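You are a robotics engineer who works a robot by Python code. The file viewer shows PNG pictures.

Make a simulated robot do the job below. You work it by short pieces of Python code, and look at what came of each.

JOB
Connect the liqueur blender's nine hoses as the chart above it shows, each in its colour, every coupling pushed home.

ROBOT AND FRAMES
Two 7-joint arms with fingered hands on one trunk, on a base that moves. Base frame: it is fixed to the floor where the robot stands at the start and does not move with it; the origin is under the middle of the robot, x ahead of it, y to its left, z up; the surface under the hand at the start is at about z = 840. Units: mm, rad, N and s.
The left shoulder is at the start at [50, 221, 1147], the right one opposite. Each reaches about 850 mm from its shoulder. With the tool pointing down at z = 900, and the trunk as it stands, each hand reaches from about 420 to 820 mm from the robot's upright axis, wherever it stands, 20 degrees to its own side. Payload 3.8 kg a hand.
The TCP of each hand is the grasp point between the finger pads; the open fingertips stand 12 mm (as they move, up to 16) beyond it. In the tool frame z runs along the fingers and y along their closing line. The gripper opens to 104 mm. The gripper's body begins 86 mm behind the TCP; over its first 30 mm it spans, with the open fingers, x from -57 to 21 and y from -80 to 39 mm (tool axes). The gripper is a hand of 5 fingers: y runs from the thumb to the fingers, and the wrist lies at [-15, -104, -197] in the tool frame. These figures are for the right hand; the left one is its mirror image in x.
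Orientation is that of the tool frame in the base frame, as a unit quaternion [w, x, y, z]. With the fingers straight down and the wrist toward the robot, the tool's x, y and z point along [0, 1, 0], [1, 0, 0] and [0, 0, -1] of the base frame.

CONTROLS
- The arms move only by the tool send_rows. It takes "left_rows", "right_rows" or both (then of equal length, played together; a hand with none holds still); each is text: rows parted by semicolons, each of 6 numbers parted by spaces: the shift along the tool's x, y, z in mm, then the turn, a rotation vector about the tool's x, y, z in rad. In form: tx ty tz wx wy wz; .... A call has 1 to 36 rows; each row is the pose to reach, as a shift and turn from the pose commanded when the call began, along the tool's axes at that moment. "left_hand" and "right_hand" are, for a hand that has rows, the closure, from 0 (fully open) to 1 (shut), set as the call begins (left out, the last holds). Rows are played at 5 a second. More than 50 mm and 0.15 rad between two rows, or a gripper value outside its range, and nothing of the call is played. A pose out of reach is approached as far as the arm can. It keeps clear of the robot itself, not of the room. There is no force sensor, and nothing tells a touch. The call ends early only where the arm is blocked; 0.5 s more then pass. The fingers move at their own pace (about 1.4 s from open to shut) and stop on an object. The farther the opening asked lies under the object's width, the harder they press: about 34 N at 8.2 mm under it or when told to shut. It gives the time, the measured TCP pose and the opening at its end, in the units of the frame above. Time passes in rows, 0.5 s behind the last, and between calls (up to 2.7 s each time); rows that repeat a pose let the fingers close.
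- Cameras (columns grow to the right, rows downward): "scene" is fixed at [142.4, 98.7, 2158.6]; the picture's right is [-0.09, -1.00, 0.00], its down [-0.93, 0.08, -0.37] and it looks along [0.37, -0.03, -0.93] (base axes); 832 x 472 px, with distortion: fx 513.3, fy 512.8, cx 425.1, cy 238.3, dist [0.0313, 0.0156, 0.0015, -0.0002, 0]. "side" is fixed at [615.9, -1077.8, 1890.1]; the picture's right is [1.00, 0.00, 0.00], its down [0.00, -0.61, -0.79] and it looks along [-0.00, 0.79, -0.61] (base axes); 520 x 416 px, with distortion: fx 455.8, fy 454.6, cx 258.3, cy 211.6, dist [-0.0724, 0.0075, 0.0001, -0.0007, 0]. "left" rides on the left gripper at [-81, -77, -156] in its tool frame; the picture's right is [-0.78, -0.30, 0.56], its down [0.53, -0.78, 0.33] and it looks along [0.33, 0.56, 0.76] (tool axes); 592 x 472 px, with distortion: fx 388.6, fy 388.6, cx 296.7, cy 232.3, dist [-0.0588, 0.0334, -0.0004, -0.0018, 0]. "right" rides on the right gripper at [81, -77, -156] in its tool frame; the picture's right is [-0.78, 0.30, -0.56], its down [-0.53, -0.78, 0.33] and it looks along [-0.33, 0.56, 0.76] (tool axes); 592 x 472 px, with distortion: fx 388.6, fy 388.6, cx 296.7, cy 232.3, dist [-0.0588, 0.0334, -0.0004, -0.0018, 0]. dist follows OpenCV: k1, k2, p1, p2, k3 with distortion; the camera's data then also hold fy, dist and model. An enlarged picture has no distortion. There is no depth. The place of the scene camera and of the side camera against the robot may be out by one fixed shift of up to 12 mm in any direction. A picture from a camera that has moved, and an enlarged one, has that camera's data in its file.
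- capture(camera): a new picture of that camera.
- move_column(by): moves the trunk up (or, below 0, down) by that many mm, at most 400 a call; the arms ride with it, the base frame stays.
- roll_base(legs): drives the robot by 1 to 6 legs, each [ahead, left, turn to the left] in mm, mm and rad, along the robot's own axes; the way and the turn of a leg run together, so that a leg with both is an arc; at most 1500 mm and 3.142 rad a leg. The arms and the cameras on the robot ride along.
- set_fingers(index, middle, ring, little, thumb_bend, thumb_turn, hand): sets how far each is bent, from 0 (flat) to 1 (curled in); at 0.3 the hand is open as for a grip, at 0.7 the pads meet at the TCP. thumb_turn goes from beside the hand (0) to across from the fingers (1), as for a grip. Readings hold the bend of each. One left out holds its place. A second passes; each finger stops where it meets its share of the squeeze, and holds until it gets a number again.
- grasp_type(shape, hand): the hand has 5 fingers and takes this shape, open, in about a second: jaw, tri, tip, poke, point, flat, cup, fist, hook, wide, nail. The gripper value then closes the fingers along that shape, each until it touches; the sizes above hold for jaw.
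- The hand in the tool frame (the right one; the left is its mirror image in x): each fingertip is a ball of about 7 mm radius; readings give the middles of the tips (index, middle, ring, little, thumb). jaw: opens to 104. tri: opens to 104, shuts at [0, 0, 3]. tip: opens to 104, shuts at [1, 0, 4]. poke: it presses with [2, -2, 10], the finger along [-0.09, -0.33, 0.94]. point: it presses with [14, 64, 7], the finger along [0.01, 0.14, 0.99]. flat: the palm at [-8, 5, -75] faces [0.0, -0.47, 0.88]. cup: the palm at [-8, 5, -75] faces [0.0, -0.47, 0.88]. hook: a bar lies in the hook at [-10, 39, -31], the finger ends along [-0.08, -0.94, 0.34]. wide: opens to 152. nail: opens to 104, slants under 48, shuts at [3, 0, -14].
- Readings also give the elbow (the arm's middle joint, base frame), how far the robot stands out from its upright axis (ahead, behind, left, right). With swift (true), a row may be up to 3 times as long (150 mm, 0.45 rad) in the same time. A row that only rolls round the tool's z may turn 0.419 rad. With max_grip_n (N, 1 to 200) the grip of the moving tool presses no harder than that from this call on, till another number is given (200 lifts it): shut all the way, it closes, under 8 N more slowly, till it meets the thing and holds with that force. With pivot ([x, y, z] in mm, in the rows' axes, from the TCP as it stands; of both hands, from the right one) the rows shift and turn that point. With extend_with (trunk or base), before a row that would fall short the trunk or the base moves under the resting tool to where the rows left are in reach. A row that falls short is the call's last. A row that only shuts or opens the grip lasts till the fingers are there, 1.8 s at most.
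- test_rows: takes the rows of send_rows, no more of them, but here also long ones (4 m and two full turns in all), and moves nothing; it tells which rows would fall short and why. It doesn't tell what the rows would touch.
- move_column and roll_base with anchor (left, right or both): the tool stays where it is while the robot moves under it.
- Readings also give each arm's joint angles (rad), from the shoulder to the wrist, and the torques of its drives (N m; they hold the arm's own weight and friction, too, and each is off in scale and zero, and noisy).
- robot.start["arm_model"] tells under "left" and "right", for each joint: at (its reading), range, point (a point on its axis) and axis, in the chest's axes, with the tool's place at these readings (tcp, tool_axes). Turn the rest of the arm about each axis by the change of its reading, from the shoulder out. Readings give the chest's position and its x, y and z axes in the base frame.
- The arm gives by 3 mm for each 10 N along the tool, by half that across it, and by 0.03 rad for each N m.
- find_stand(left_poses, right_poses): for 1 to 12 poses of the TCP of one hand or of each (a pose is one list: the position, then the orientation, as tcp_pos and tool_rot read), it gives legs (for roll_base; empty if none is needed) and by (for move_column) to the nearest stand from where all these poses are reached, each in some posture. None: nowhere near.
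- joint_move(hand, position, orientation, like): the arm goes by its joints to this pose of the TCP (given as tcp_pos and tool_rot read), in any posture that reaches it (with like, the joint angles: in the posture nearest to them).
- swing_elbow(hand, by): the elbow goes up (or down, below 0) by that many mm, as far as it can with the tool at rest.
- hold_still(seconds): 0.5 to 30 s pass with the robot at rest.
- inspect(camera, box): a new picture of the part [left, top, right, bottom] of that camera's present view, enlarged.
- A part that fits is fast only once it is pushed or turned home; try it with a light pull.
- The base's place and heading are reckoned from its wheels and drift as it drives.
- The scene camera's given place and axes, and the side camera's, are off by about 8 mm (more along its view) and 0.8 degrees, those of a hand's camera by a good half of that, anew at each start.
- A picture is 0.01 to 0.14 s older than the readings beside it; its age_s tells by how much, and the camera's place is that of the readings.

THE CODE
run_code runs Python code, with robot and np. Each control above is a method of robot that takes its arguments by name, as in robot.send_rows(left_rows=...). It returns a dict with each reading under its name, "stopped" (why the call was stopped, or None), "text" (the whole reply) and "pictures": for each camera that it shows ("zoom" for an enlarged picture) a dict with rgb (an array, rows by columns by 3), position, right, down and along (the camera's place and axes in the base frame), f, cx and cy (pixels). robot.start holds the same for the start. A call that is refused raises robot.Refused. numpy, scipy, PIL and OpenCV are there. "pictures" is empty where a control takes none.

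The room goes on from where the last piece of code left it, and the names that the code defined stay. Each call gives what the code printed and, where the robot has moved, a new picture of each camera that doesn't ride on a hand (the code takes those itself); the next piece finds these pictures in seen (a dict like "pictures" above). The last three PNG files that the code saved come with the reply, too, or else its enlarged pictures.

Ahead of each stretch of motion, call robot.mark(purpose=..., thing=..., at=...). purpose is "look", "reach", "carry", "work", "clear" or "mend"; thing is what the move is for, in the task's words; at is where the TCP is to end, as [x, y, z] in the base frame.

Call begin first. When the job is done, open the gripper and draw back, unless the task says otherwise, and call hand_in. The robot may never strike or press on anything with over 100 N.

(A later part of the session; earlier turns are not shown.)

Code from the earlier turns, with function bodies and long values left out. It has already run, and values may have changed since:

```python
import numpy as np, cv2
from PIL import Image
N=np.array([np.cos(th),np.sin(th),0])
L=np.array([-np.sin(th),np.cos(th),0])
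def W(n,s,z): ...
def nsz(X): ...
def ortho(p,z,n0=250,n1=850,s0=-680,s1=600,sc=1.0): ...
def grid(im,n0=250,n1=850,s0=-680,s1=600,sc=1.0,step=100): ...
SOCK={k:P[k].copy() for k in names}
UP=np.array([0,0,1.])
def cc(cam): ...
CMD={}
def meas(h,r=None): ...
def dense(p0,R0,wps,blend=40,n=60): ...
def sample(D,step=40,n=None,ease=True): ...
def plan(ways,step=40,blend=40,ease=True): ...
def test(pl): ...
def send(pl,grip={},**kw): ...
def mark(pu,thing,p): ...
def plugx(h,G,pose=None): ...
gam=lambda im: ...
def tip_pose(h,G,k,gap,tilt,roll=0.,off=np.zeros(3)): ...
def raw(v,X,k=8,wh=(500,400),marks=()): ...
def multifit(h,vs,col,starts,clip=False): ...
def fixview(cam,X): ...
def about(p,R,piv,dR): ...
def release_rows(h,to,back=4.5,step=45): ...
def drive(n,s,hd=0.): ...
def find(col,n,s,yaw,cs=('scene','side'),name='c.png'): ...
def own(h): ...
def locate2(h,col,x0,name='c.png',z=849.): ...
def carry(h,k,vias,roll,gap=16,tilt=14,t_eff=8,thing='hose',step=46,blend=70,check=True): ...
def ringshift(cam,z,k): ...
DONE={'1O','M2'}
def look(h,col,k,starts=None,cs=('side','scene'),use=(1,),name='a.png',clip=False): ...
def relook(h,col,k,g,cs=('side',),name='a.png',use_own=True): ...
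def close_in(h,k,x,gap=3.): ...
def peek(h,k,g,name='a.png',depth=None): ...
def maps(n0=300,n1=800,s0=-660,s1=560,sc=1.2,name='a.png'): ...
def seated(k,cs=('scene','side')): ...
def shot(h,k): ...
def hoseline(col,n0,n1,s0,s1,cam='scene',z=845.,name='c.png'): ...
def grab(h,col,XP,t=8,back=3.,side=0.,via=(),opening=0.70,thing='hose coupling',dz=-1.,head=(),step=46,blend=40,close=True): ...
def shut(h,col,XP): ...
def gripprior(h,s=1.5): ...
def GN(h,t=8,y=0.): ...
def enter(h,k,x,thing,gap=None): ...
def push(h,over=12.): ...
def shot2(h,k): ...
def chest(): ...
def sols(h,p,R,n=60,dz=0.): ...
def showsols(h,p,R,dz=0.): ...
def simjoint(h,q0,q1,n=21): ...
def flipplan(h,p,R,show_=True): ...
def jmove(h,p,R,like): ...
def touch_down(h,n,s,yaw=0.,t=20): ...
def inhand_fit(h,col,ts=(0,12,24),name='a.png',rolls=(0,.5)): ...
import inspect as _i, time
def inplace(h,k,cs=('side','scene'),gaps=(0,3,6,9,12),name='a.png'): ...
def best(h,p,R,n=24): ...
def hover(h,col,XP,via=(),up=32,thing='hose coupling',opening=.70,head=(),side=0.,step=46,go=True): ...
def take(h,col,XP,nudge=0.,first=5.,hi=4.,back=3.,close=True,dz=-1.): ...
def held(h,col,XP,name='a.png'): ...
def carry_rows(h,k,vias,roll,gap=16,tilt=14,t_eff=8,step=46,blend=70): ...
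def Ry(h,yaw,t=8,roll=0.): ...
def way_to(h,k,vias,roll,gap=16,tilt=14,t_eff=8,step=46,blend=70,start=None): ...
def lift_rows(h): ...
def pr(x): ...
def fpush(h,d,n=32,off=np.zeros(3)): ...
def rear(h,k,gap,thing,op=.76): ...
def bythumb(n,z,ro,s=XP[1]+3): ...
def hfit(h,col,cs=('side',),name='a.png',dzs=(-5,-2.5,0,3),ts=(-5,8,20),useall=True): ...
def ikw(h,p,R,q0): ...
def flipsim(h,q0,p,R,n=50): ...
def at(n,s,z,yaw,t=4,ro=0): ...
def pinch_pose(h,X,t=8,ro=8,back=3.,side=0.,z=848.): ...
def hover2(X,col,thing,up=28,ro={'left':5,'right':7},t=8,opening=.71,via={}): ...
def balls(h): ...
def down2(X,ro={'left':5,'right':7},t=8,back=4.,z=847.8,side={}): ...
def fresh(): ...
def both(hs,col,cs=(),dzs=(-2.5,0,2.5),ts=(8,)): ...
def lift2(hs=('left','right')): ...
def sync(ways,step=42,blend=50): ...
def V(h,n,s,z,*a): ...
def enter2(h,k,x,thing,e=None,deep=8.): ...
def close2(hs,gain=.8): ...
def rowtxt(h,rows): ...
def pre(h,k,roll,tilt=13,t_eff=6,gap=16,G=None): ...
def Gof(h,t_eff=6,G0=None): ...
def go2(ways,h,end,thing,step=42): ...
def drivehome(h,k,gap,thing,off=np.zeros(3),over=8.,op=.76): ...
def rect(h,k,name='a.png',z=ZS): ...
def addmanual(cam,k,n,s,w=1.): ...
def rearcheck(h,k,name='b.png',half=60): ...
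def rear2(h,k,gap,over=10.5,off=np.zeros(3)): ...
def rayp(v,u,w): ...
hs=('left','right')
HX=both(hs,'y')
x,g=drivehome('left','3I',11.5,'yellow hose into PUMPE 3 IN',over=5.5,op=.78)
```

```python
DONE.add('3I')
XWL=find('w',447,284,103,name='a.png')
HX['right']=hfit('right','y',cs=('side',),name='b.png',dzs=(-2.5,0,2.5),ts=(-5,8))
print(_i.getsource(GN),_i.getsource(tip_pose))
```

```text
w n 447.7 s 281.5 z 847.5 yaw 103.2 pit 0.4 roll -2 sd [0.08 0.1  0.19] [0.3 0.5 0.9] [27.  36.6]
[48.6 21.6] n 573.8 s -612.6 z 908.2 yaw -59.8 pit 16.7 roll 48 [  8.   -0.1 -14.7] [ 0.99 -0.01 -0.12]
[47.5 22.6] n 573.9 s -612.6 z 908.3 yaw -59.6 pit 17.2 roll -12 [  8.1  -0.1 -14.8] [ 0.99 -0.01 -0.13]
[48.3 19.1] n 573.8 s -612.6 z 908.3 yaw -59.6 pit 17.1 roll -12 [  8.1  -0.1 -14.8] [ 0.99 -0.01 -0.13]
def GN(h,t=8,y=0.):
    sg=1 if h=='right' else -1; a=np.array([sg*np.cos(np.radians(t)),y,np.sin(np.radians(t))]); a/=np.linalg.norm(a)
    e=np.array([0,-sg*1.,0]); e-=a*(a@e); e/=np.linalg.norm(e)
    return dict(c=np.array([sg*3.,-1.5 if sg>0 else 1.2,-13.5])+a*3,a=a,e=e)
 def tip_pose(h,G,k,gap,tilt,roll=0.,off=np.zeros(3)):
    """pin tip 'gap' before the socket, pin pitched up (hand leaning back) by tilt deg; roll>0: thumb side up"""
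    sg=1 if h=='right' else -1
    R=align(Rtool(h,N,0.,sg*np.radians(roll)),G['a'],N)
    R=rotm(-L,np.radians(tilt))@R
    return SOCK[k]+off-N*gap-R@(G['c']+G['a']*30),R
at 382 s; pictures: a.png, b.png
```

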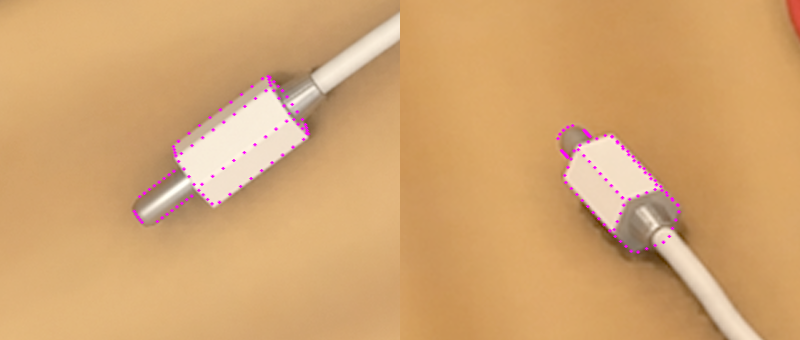

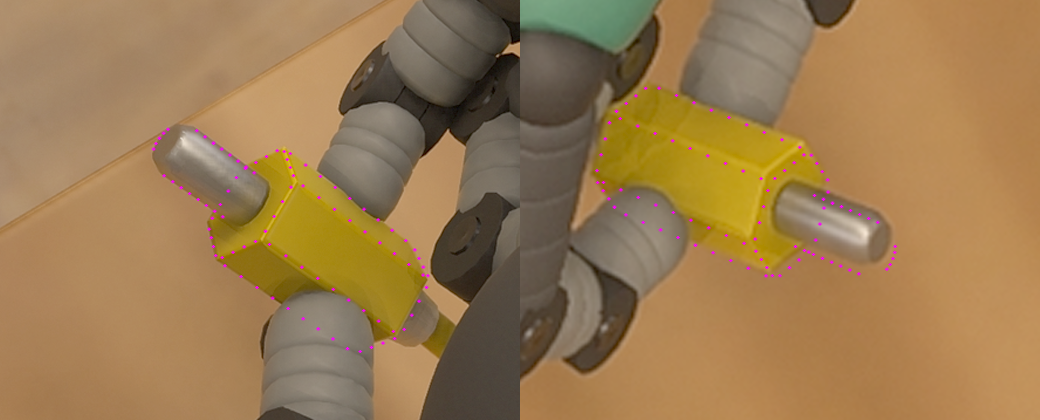

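```python
PL=pinch_pose('left',XWL,t=8,ro=6)
rl=release_rows('left',[V('left',640,-60,950,20,12,15),V('left',540,150,945,68,9,8),(PL[0]+UP*58,PL[1]),(PL[0]+UP*28,PL[1])],back=9,step=46)
p,R,e=pre('right','C',10,tilt=19,G=Gof('right',-3))
wr=[V('right',632,-565,950,-47,11,8),V('right',655,-460,985,-22,13,9),V('right',668,-392,950,-5,15,10),(p-N*30+UP*14,R),(p,R)]
n_=len(rl); d_=dense(*CMD['right'],wr,35); print(n_,len(sample(d_,40,None,True)))
rr=[CMD['right']]*3+sample(d_,40,n_-3,True)
for a,b in zip(rl,rr): print(nsz(a[0]).round(0),nsz(b[0]).round(0))
print(test({'left':rl+[PL],'right':rr+[e]})[:300])
```

```text
19 12
[ 730. -160.  877.] [ 575. -605.  892.]
[ 730. -160.  877.] [ 575. -605.  892.]
[ 721. -152.  895.] [ 575. -605.  892.]
[ 698. -127.  916.] [ 584. -599.  901.]
[ 676. -102.  929.] [ 602. -586.  920.]
[654. -76. 942.] [ 620. -572.  938.]
[634. -47. 949.] [ 633. -553.  952.]
[618. -15. 949.] [ 639. -532.  961.]
[603.  18. 948.] [ 644. -511.  968.]
[587.  52. 947.] [ 648. -490.  975.]
[571.  85. 947.] [ 653. -469.  979.]
[555. 118. 946.] [ 657. -448.  977.]
[539. 150. 943.] [ 661. -428.  968.]
[520. 178. 933.] [ 665. -408.  957.]
[501. 206. 922.] [ 671. -392.  936.]
[482. 233. 910.] [ 678. -384.  909.]
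[463. 261. 899.] [ 686. -380.  882.]
[451. 279. 879.] [ 705. -379.  869.]
[451. 279. 861.] [ 715. -379.  864.]
every row is in reach
left fingertips at the last pose, as now bent (base frame): [[315.0, 413.0, 845.0], [333.0, 403.0, 883.0], [345.0, 390.0, 888.0], [352.0, 381.0, 893.0], [332.0, 422.0, 850.0]]
right fingertips at the last pose, as now bent (base frame): [[848.0, -103.0, 886.0], [823.0, -104.0,
at 382 s; pictures: scene, side
```

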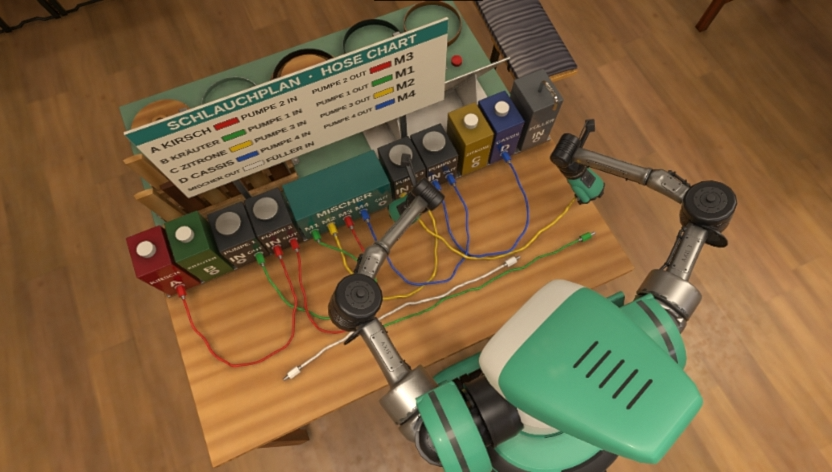

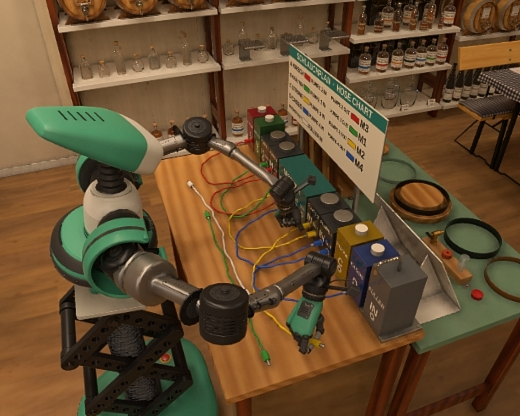

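```python
mark('carry','yellow hose to C ZITRONE',p)
r=send({'left':rl,'right':rr},{'left':.71})
x,g,vs=look('right','y','C',starts=[plugx('right',Gof('right',t)) for t in(-14,-5,5)],use=(1,2)); rect('right','C','b.png')
```

```text
left 19 rows at [451.5 275.4 858.8] err [ 0.5 -3.2 -2.4] [-2. -0.  1.] w 29.9 q [ 1.99  1.45 -2.14  1.71 -1.43  1.82  0.53]
right 19 rows at [ 715.3 -381.6  863.1] err [ 0.1 -2.9 -1.1] [6. 1. 5.] w 11.2 q [ 1.9   0.5  -2.09  1.52 -1.86  1.42 -0.44]
rings [array([ 0.4, -1.6]), array([ 0. , -0.2]), None]
62.5 n 716.4 s -380.9 z 874.3 yaw 5.3 pit 6.3 roll -12 [41.9 10.3 10.3] tip [-17.4   1.5 -11.9]
in hand [  4.2  -2.6 -10.2] [ 0.98 -0.05  0.18]
-379.6112975096662 763.5252278619395
at 389 s; pictures: scene, side, a.png, b.png
```

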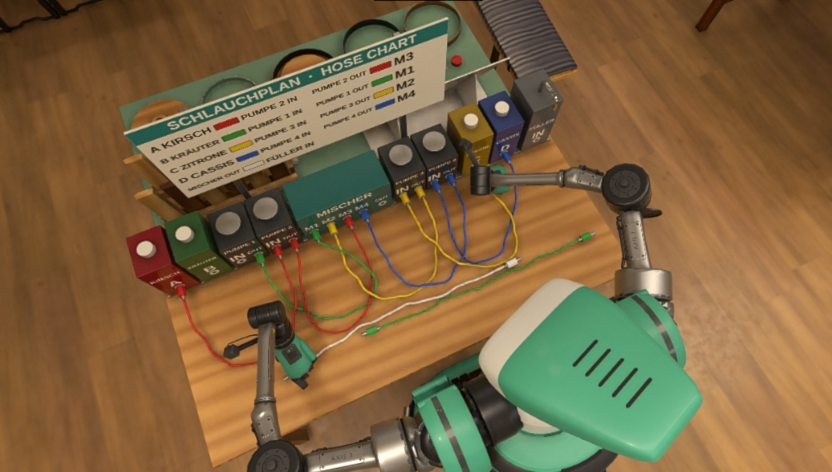

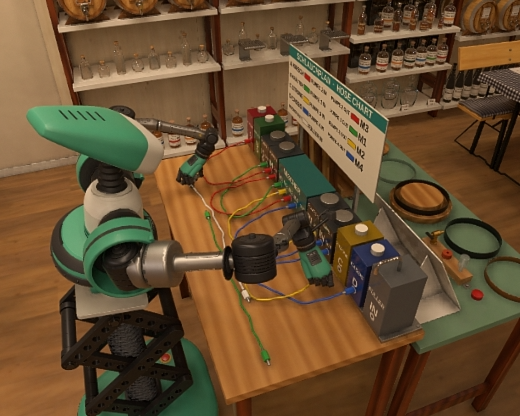

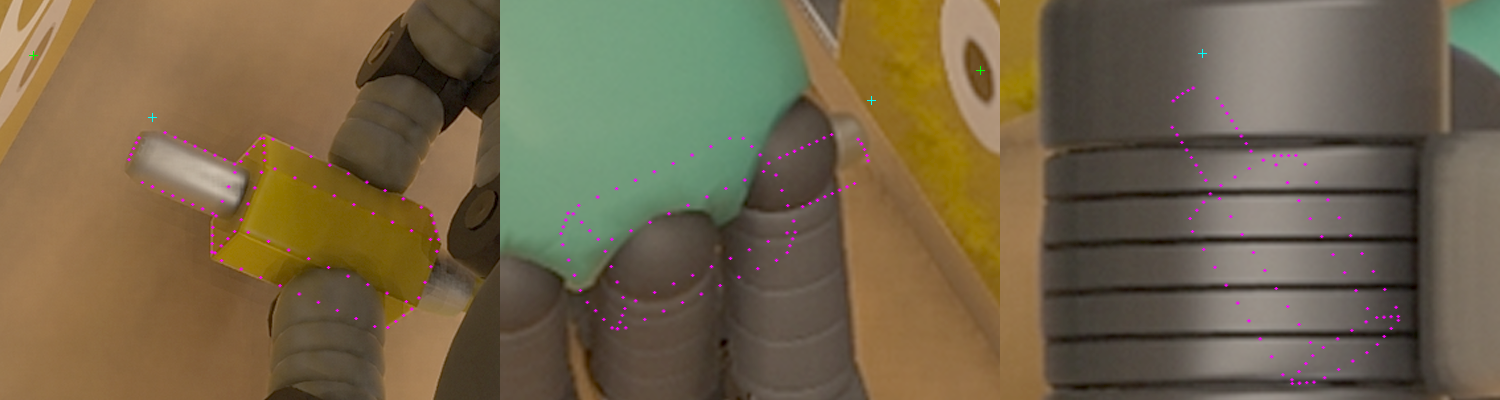

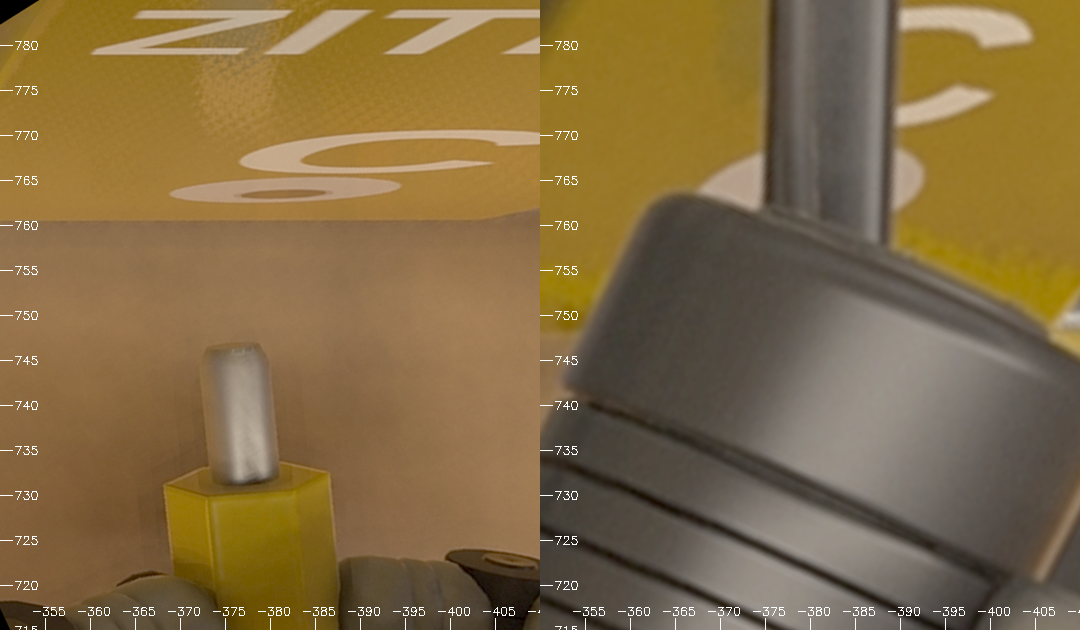

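```python
pb,Ra=CMD['right']; p1=pb+N*11+UP*10-L*1.8
mark('work','yellow hose into C ZITRONE',p1)
send({'right':[(pb+N*5+UP*7-L*1,Ra),(p1,Ra)]})
x,g,vs=look('right','y','C',starts=[plugx('right',Gof('right',t)) for t in(-5,5,12)],use=(1,)); rect('right','C','b.png')
```

```text
right 2 rows at [ 725.4 -381.9  874.2] err [-0.8 -1.3 -0. ] [6. 1. 5.] w 10.7 q [ 1.91  0.49 -2.08  1.48 -1.84  1.43 -0.48]
rings [None, array([-0. , -0.2]), None]
54.3 n 728.7 s -382.3 z 886.4 yaw 6.8 pit 4.9 roll -11 [42.6 11.7] tip [-5.1  0.8 -0.5]
in hand [  6.6  -1.5 -10.8] [ 0.98 -0.07  0.21]
-379.6112975096662 763.5252278619395
at 389 s; pictures: scene, side, a.png, b.png
```

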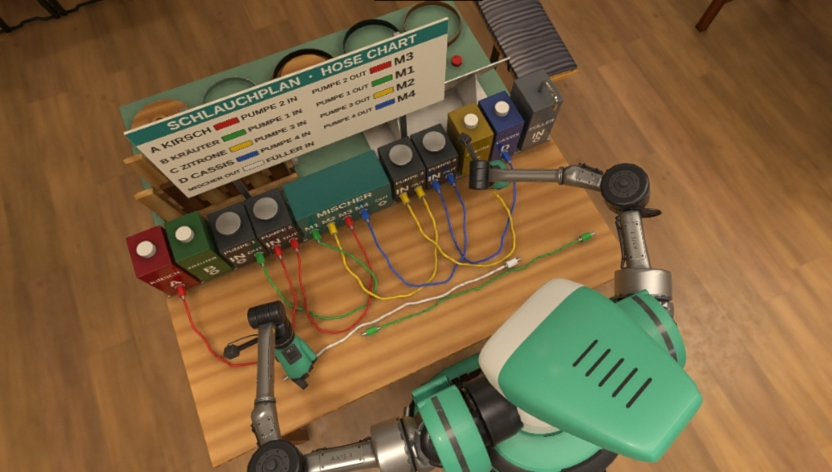

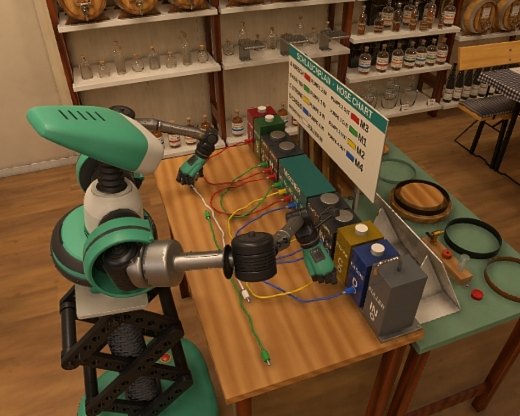

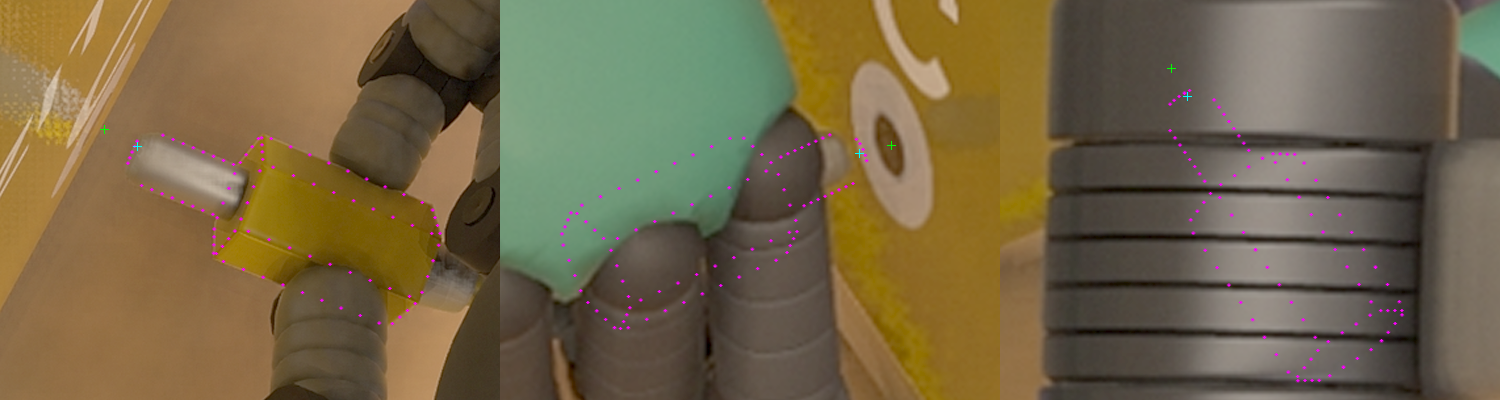

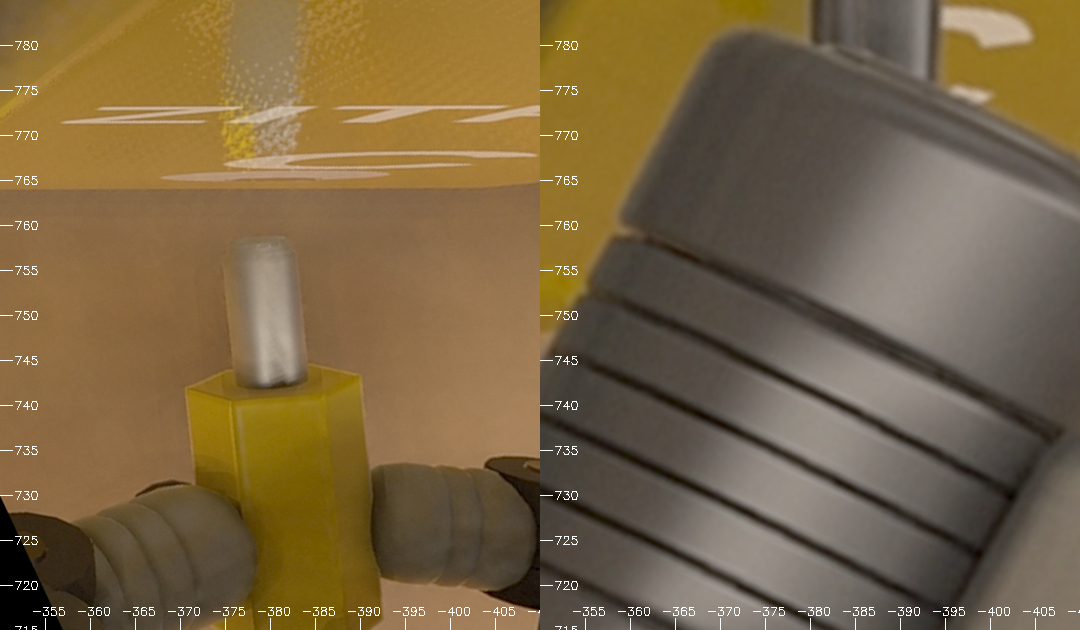

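```python
X=SOCK['C']; v=vs[1]
Image.fromarray(raw(v,X-N*4,k=24,wh=(900,640),marks=[(X,(0,255,0)),(X-N*7,(0,255,255)),(X-N*9,(0,255,255)),(X-N*7+UP*2,(255,0,0)),(X-N*7+L*2,(0,0,255))])).save('a.png')
```

```text
at 389 s; pictures: a.png
```

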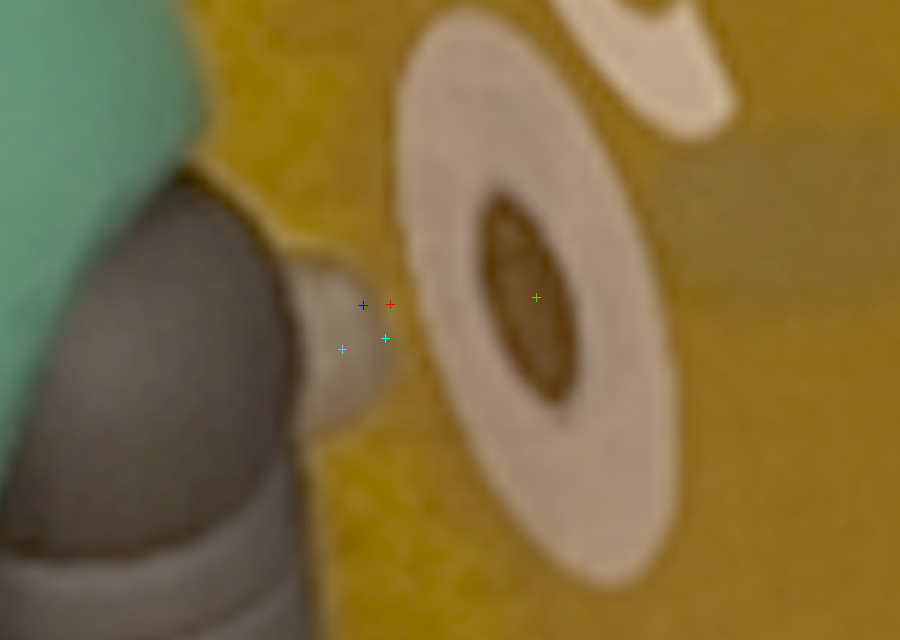

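```python
r=enter2('right','C',x,'yellow hose into C ZITRONE',e=(-6.6,1.2,-1.0),deep=7.5)
x,g=inplace('right','C',gaps=(6,9,12,15),cs=('side',)); rearcheck('right','C')
```

```text
right 5 rows at [ 738.5 -380.1  876.6] err [-1.4 -2.1 -1.3] [4. 1. 5.] w 10.8 q [ 1.9   0.46 -2.07  1.41 -1.83  1.42 -0.51]
[[3.1, 12.0, -13.7], [-9.6, -3.0, -54.1], [-24.8, -6.5, -60.6], [-36.4, -7.2, -67.3], [1.9, -15.4, -14.4]] [16.08, -0.9, 7.86, -2.38, -0.96, -0.21, 0.03]
C gap 9.2 n 739.7 s -381.2 z 889.9 yaw 4.0 pit -1.4 roll -12 [21.8]
C gap 9.3 n 739.6 s -380.2 z 889.5 yaw 1.6 pit -0.7 roll -4 [20.7]
C gap 13.2 n 735.7 s -379.5 z 889.3 yaw -1.5 pit -4.4 roll 8 [20.3]
in hand [  4.8  -1.1 -12.4] [ 0.95 -0.    0.3 ]
at 391 s; pictures: scene, side, a.png, b.png
```

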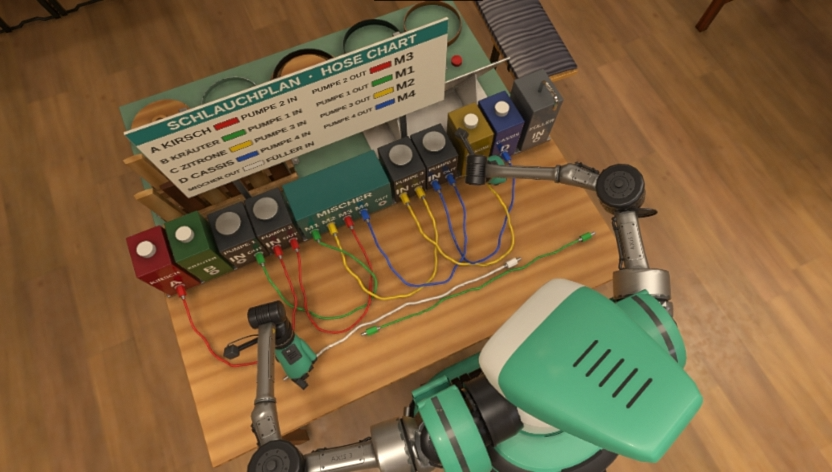

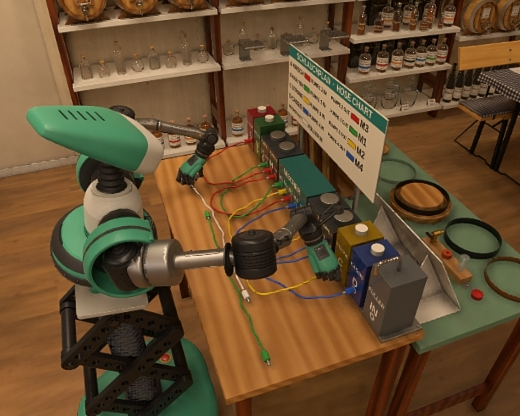

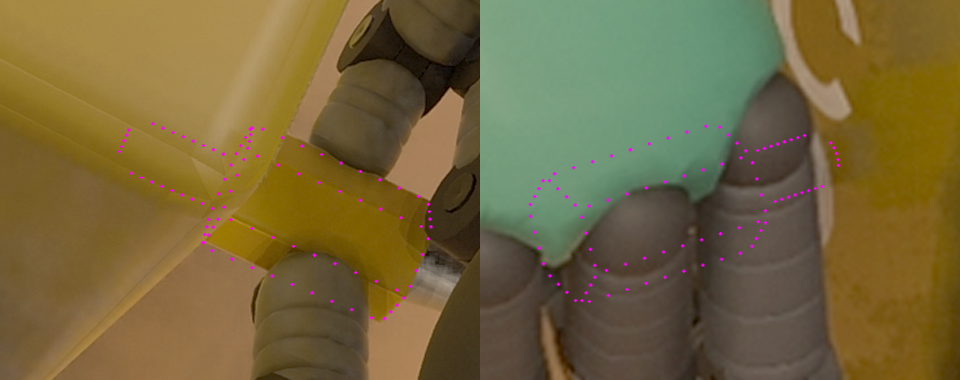

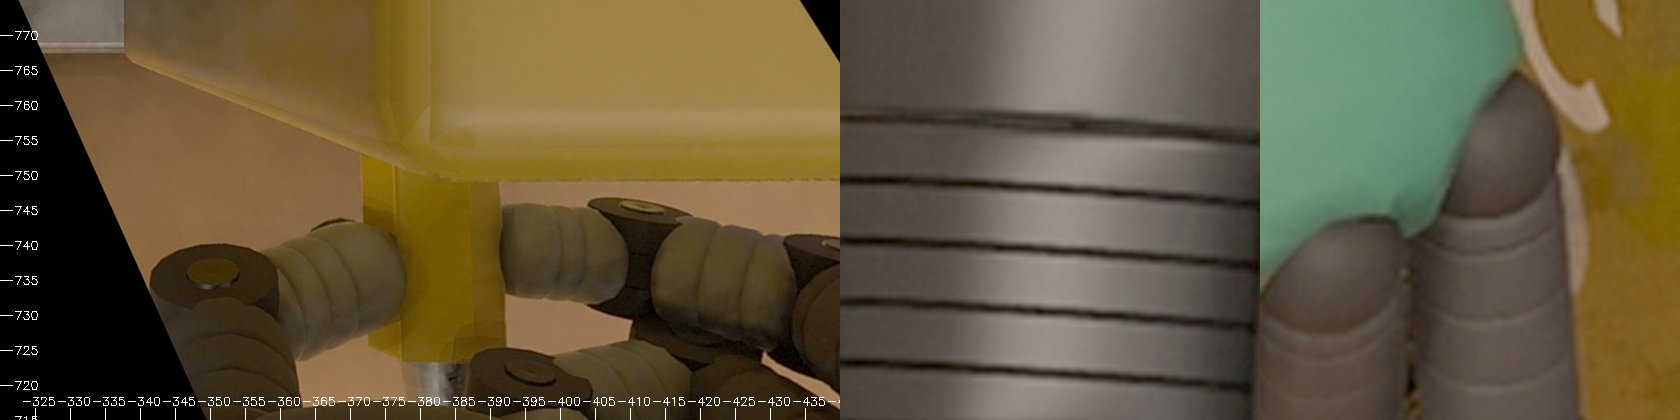

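```python
x,g=drivehome('right','C',10,'yellow hose into C ZITRONE',over=7.5,op=.77,off=L*.5)
rearcheck('right','C')
```

```text
right 5 rows at [ 749.7 -379.   875.9] err [-7.8 -1.5 -2. ] [6. 3. 3.] w 8.6 q [ 1.87  0.42 -2.06  1.33 -1.82  1.41 -0.56]
[[3.3, 11.0, -14.0], [-8.5, -1.7, -59.4], [-24.5, -4.0, -65.1], [-36.6, -6.2, -70.3], [1.4, -12.9, -14.8]] [19.74, -0.06, 8.75, -5.94, -2.81, -1.34, 0.26]
advance 11.1
right 5 rows at [ 727.1 -378.4  874.9] err [-0.  -1.6 -1.4] [-0. -0.  2.] w 24.8 q [ 1.9   0.48 -2.07  1.47 -1.84  1.44 -0.48]
C gap -1.7 n 750.6 s -381.2 z 889.7 yaw 1.1 pit -0.5 roll -10 [27.4]
C gap -1.7 n 750.6 s -381.2 z 889.7 yaw 1.0 pit -0.5 roll -10 [26.5]
C gap -1.7 n 750.6 s -381.3 z 889.7 yaw 1.0 pit -0.4 roll -10 [25.8]
in hand [26.7  1.8 -8.2] [0.96 0.04 0.28]
at 393 s; pictures: scene, side, a.png, b.png
```

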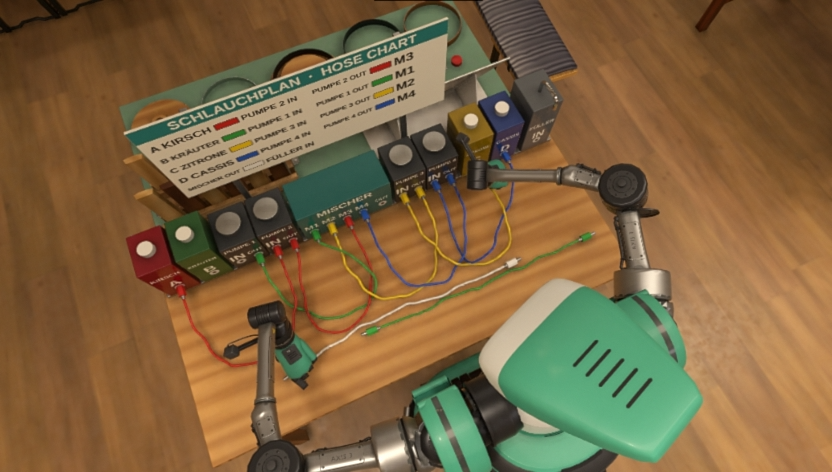

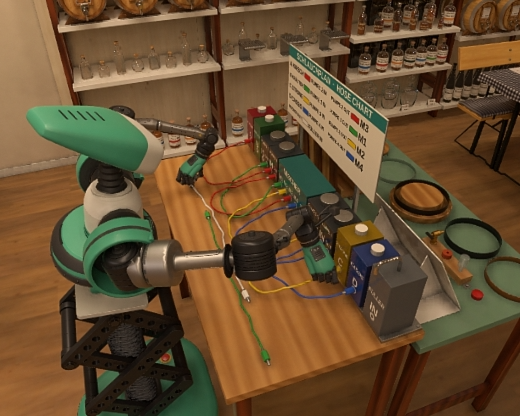

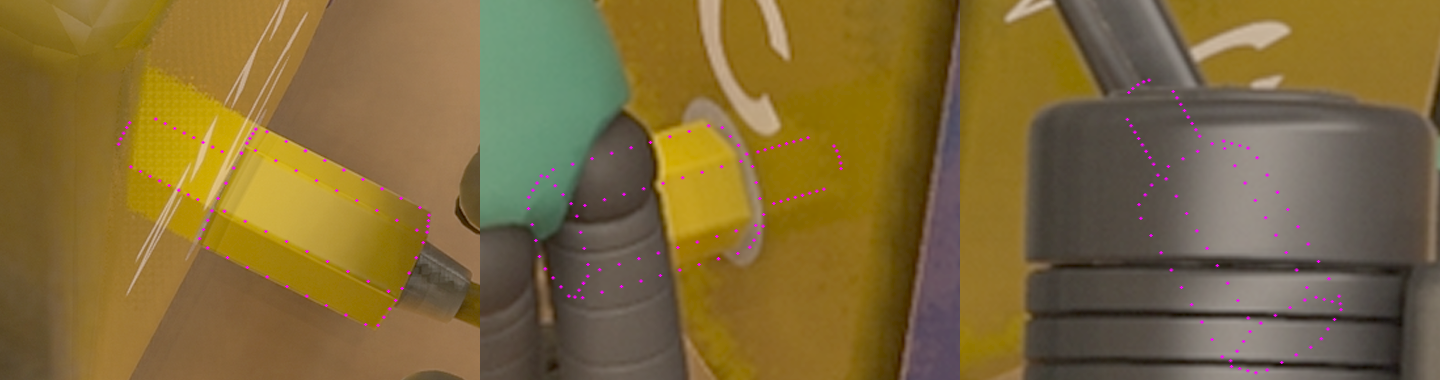

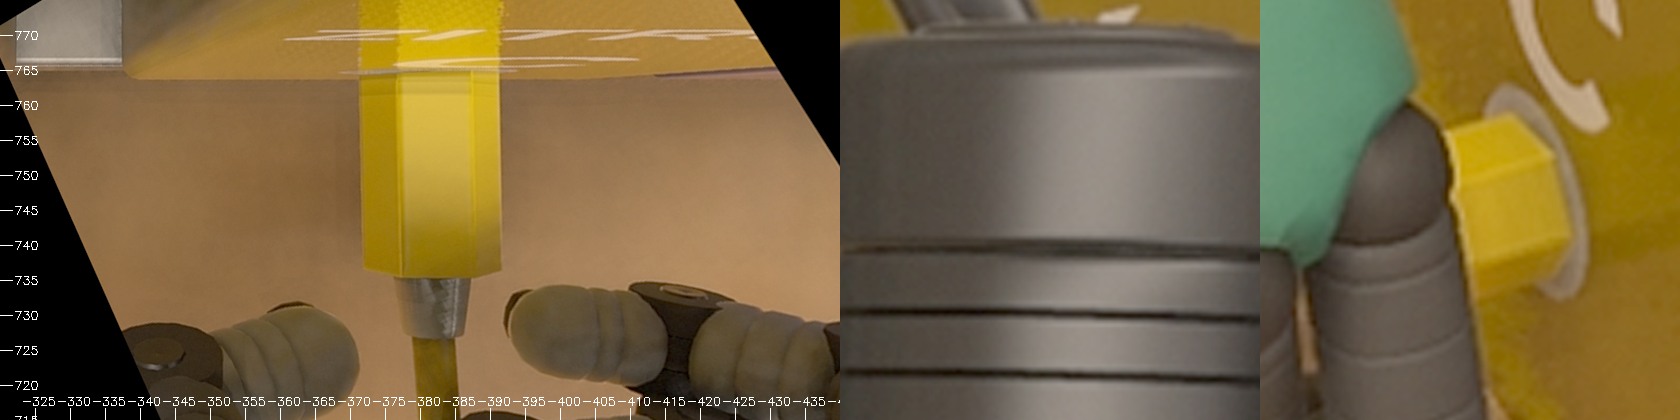

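```python
DONE.add('C')
XWR=find('w',478,-348,-88,name='a.png')
X=W(480,-350,845)
Image.fromarray(np.hstack([grid(gam(ortho(fixview(c,X),842,410,560,-440,-260,5.)),410,560,-440,-260,5.,10) for c in('scene','side')])).save('b.png')
XWLh=locate2('left','w',XWL,name='c.png',z=847.5)
```

```text
w n 473.9 s -346.5 z 847.5 yaw -87.8 pit -0.8 roll 2 sd [0.07 0.07 0.14] [0.3 0.5 0.8] [31.2 38.4]
plug n 448.2 s 280.6 z 847.6 yaw 102.6 pit -0.8 roll 3 [38.1] | free z 849.6
at 393 s; pictures: a.png, b.png, c.png
```

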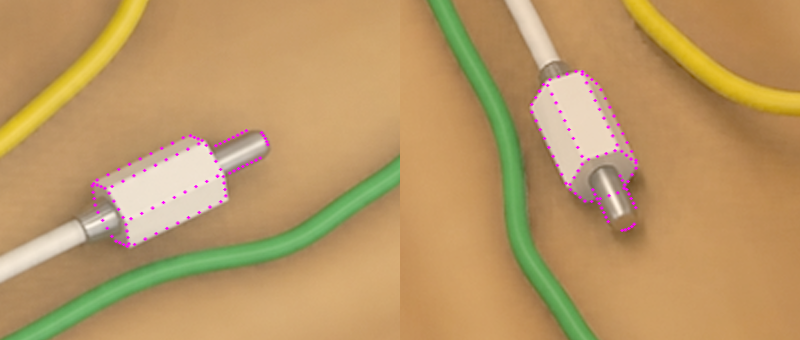

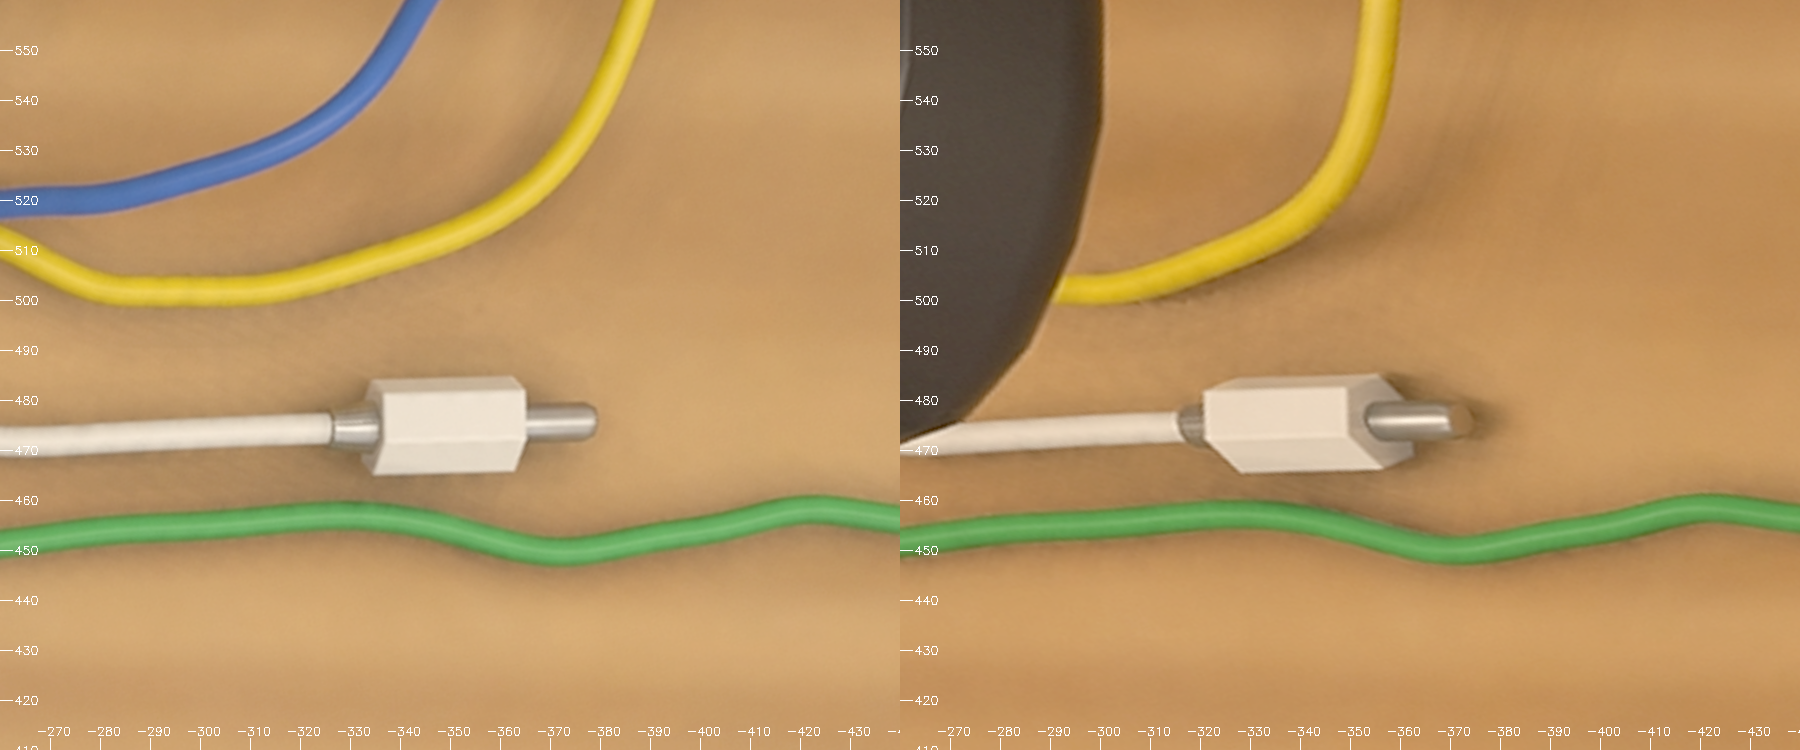

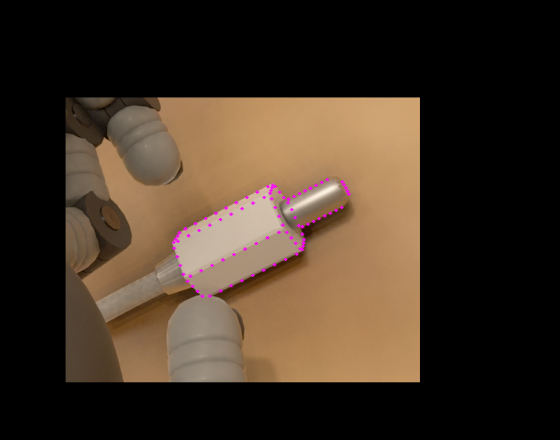

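```python
pb,Ra=CMD['right']; PR=pinch_pose('right',XWR,t=8,ro=7,back=3.5,side=2.5)
wr=[(pb-Ra[:,2]*18-N*2,Ra),(pb-Ra[:,2]*45-N*8,Ra),V('right',600,-375,940,-42,11,8),(PR[0]+UP*58,PR[1]),(PR[0]+UP*28,PR[1])]
pl=plan({'right':wr},step=44,blend=22)
t=test({'right':pl['right']+[PR]}); print(len(pl['right']),t[:300])
if t.startswith('every'):
    mark('reach','white hose, right coupling',PR[0]); send(pl,{'right':.75},max_grip_n=200)
    XWRh=locate2('right','w',XWR,name='a.png',z=847.5)
    zr=cc('right')(robot.capture(camera='right')['pictures']['right'])
    Image.fromarray(grid(gam(ortho(zr,842,410,560,-440,-260,5.)),410,560,-440,-260,5.,10)).save('b.png'); print(np.round(balls('right'),1))
```

```text
15 every row is in reach
right fingertips at the last pose, as now bent (base frame): [[548.0, -163.0, 844.0], [560.0, -142.0, 879.0], [555.0, -125.0, 887.0], [551.0, -113.0, 891.0], [584.0, -148.0, 850.0]]
right 15 rows at [ 476.5 -345.3  860.6] err [-0.5 -2.9 -1. ] [-1. -3. -2.] w 26.4 q [ 1.89  0.64 -2.04  1.89 -1.1   1.52  1.14]
plug n 472.1 s -347.7 z 847.5 yaw -87.9 pit -0.2 roll -3 [44.8] | free z 849.1
[[ 454.4 -345.2  871.9]
 [ 496.  -345.5  878.1]]
at 397 s; pictures: scene, side, a.png, b.png
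```

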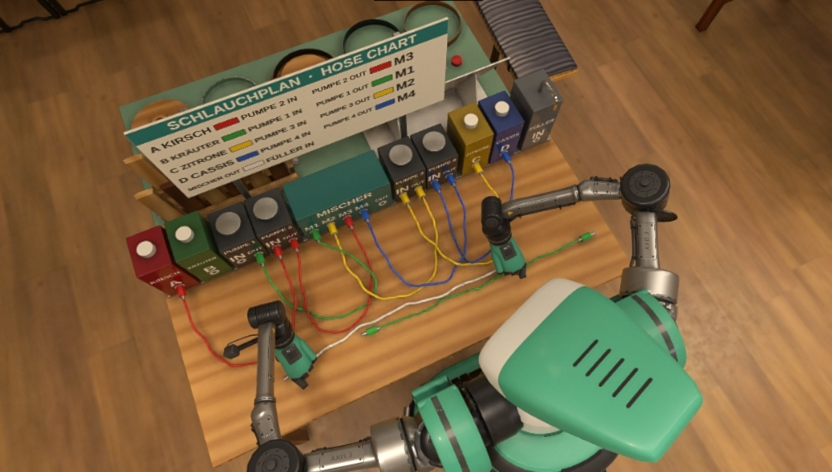

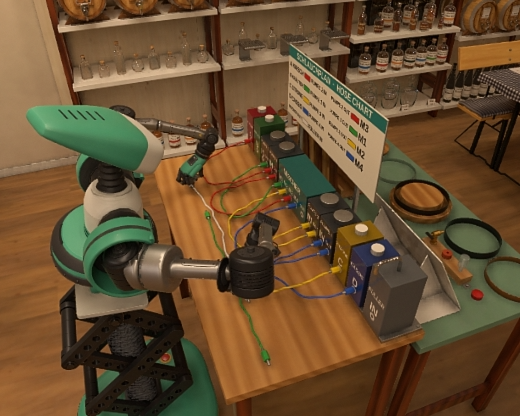

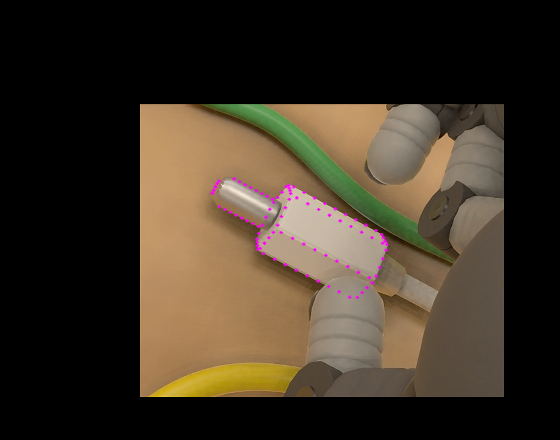

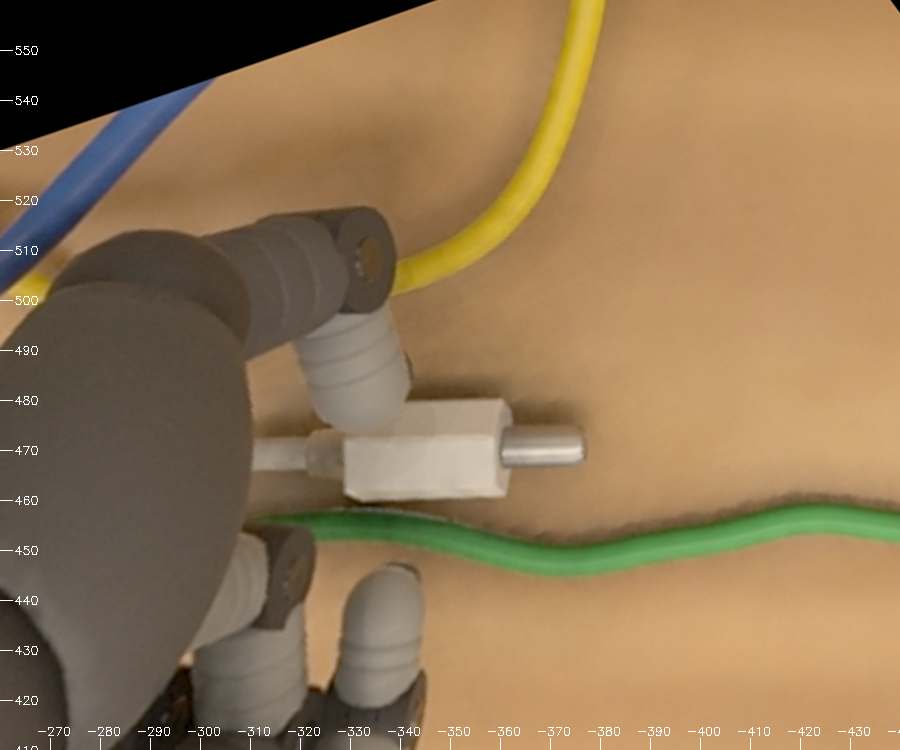

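```python
PL=pinch_pose('left',XWLh,t=8,ro=6,back=4.5,z=847.8); eL=(meas('left')[0]-CMD['left'][0])*[.8,.8,0]
pb,Ra=CMD['right']; b0=balls('right')[0]
rr=[(pb+N*(n_-b0[0])+UP*(z_-b0[2])+L*.8,Ra) for n_,z_ in[(454.8,860),(455.2,852),(460.5,849.8),(464.8,847.2),(466.3,845.6)]]
rl=[(PL[0]-eL+UP*d,PL[1]) for d in(21,12,5,1.5,0)]
mark('reach','white hose, both couplings',rr[-1][0])
send({'left':rl,'right':rr})
for h in hs: print(h,np.round(balls(h),1))
print(nsz(meas('left')[0]-PL[0]).round(1))
XWRh2=locate2('right','w',XWRh+[10,0,0,0,0,0],name='b.png',z=847.5)
Image.fromarray(np.hstack([gam(own(h)['rgb']) for h in hs])).save('a.png')
```

```text
left 5 rows at [449.2 275.6 834.7] err [-1.2 -2.6  1.7] [-4.  2.  3.] w 30.0 q [ 1.93  1.42 -2.16  1.69 -1.44  1.75  0.52]
right 5 rows at [ 485.7 -343.6  839.8] err [-3.2 -2.   4.6] [3. 5. 2.] w 29.0 q [ 1.84  0.6  -2.05  1.82 -1.12  1.51  1.1 ]
left [[425.4 271.2 846.9]
 [467.8 279.9 851.5]]
right [[ 462.7 -344.3  852.5]
 [ 505.3 -343.8  857.2]]
[-2.6 -0.6  1.7]
plug n 475.5 s -348.1 z 847.5 yaw -86.6 pit -0.3 roll -3 [36.6] | free z 849.6
at 398 s; pictures: scene, side, b.png, a.png
```

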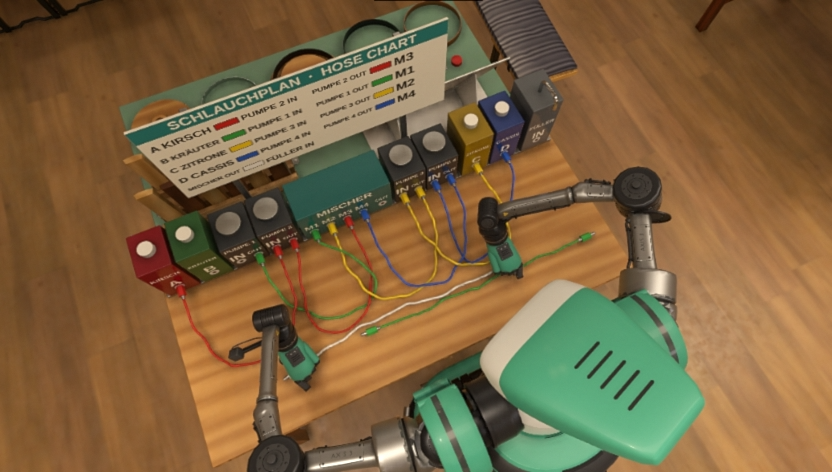

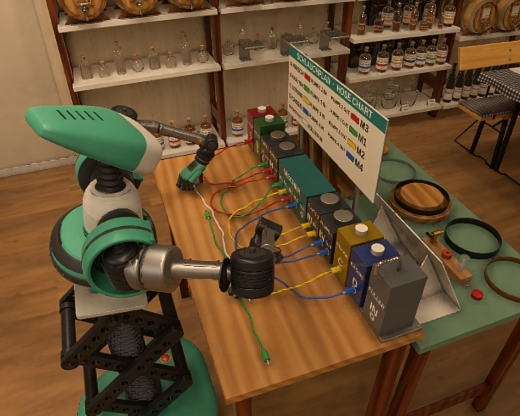

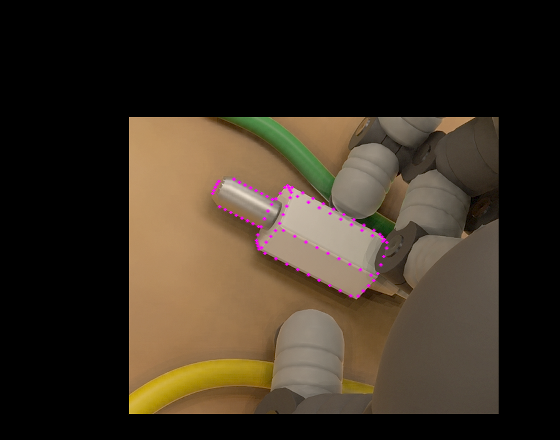

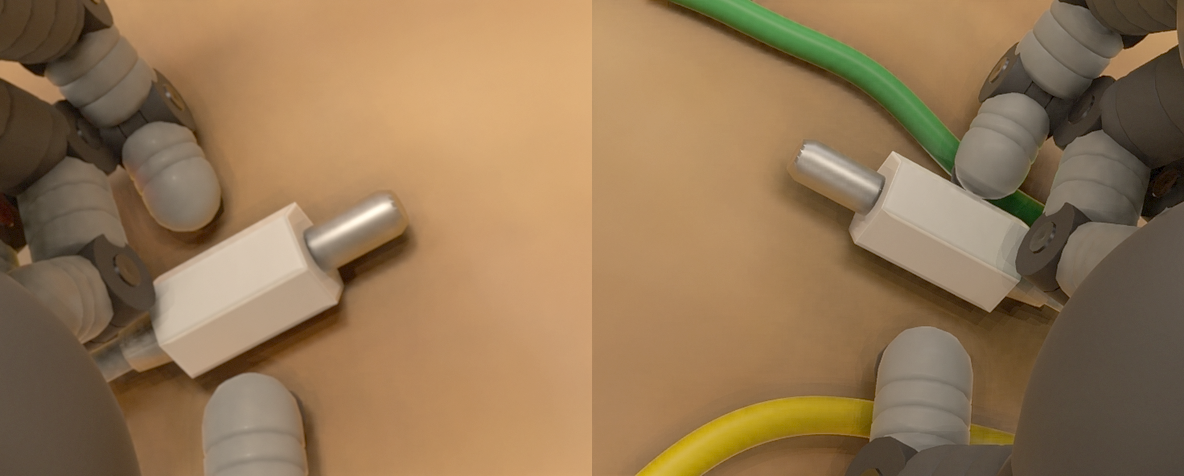

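```python
pb,Ra=CMD['right']; pm=meas('right')[0]; b0=balls('right')[0]
def at_ball(n_,z_,ds=0.): return (pm+N*(n_-b0[0])+UP*(z_-b0[2])+L*(2+ds),Ra)
rr=[at_ball(456,848.8),at_ball(448,848.8),at_ball(444.5,849),at_ball(445,857),at_ball(456,857.5),at_ball(459.3,851.5),at_ball(459.5,845.8)]
mark('mend','green hose, eased aside from the white coupling',rr[-1][0])
send({'right':rr}); print(np.round(balls('right'),1))
XWRh2=locate2('right','w',XWRh2,name='b.png',z=847.5)
X=W(475,-350,845)
Image.fromarray(np.hstack([gam(own('right')['rgb']),raw(fixview('scene',X),X,k=5,wh=(600,own('right')['rgb'].shape[0]))])).save('a.png')
```

```text
right 7 rows at [ 476.8 -343.9  839.1] err [-5.7 -2.3  6. ] [ 1. 11.  4.] w 32.6 q [ 1.83  0.61 -2.04  1.84 -1.13  1.5   1.12]
[[ 452.2 -345.5  851.3]
 [ 496.6 -344.   856.4]]
plug n 471.6 s -347.7 z 847.5 yaw -88.1 pit -0.2 roll -4 [34.7] | free z 850.0
at 401 s; pictures: scene, side, b.png, a.png
```

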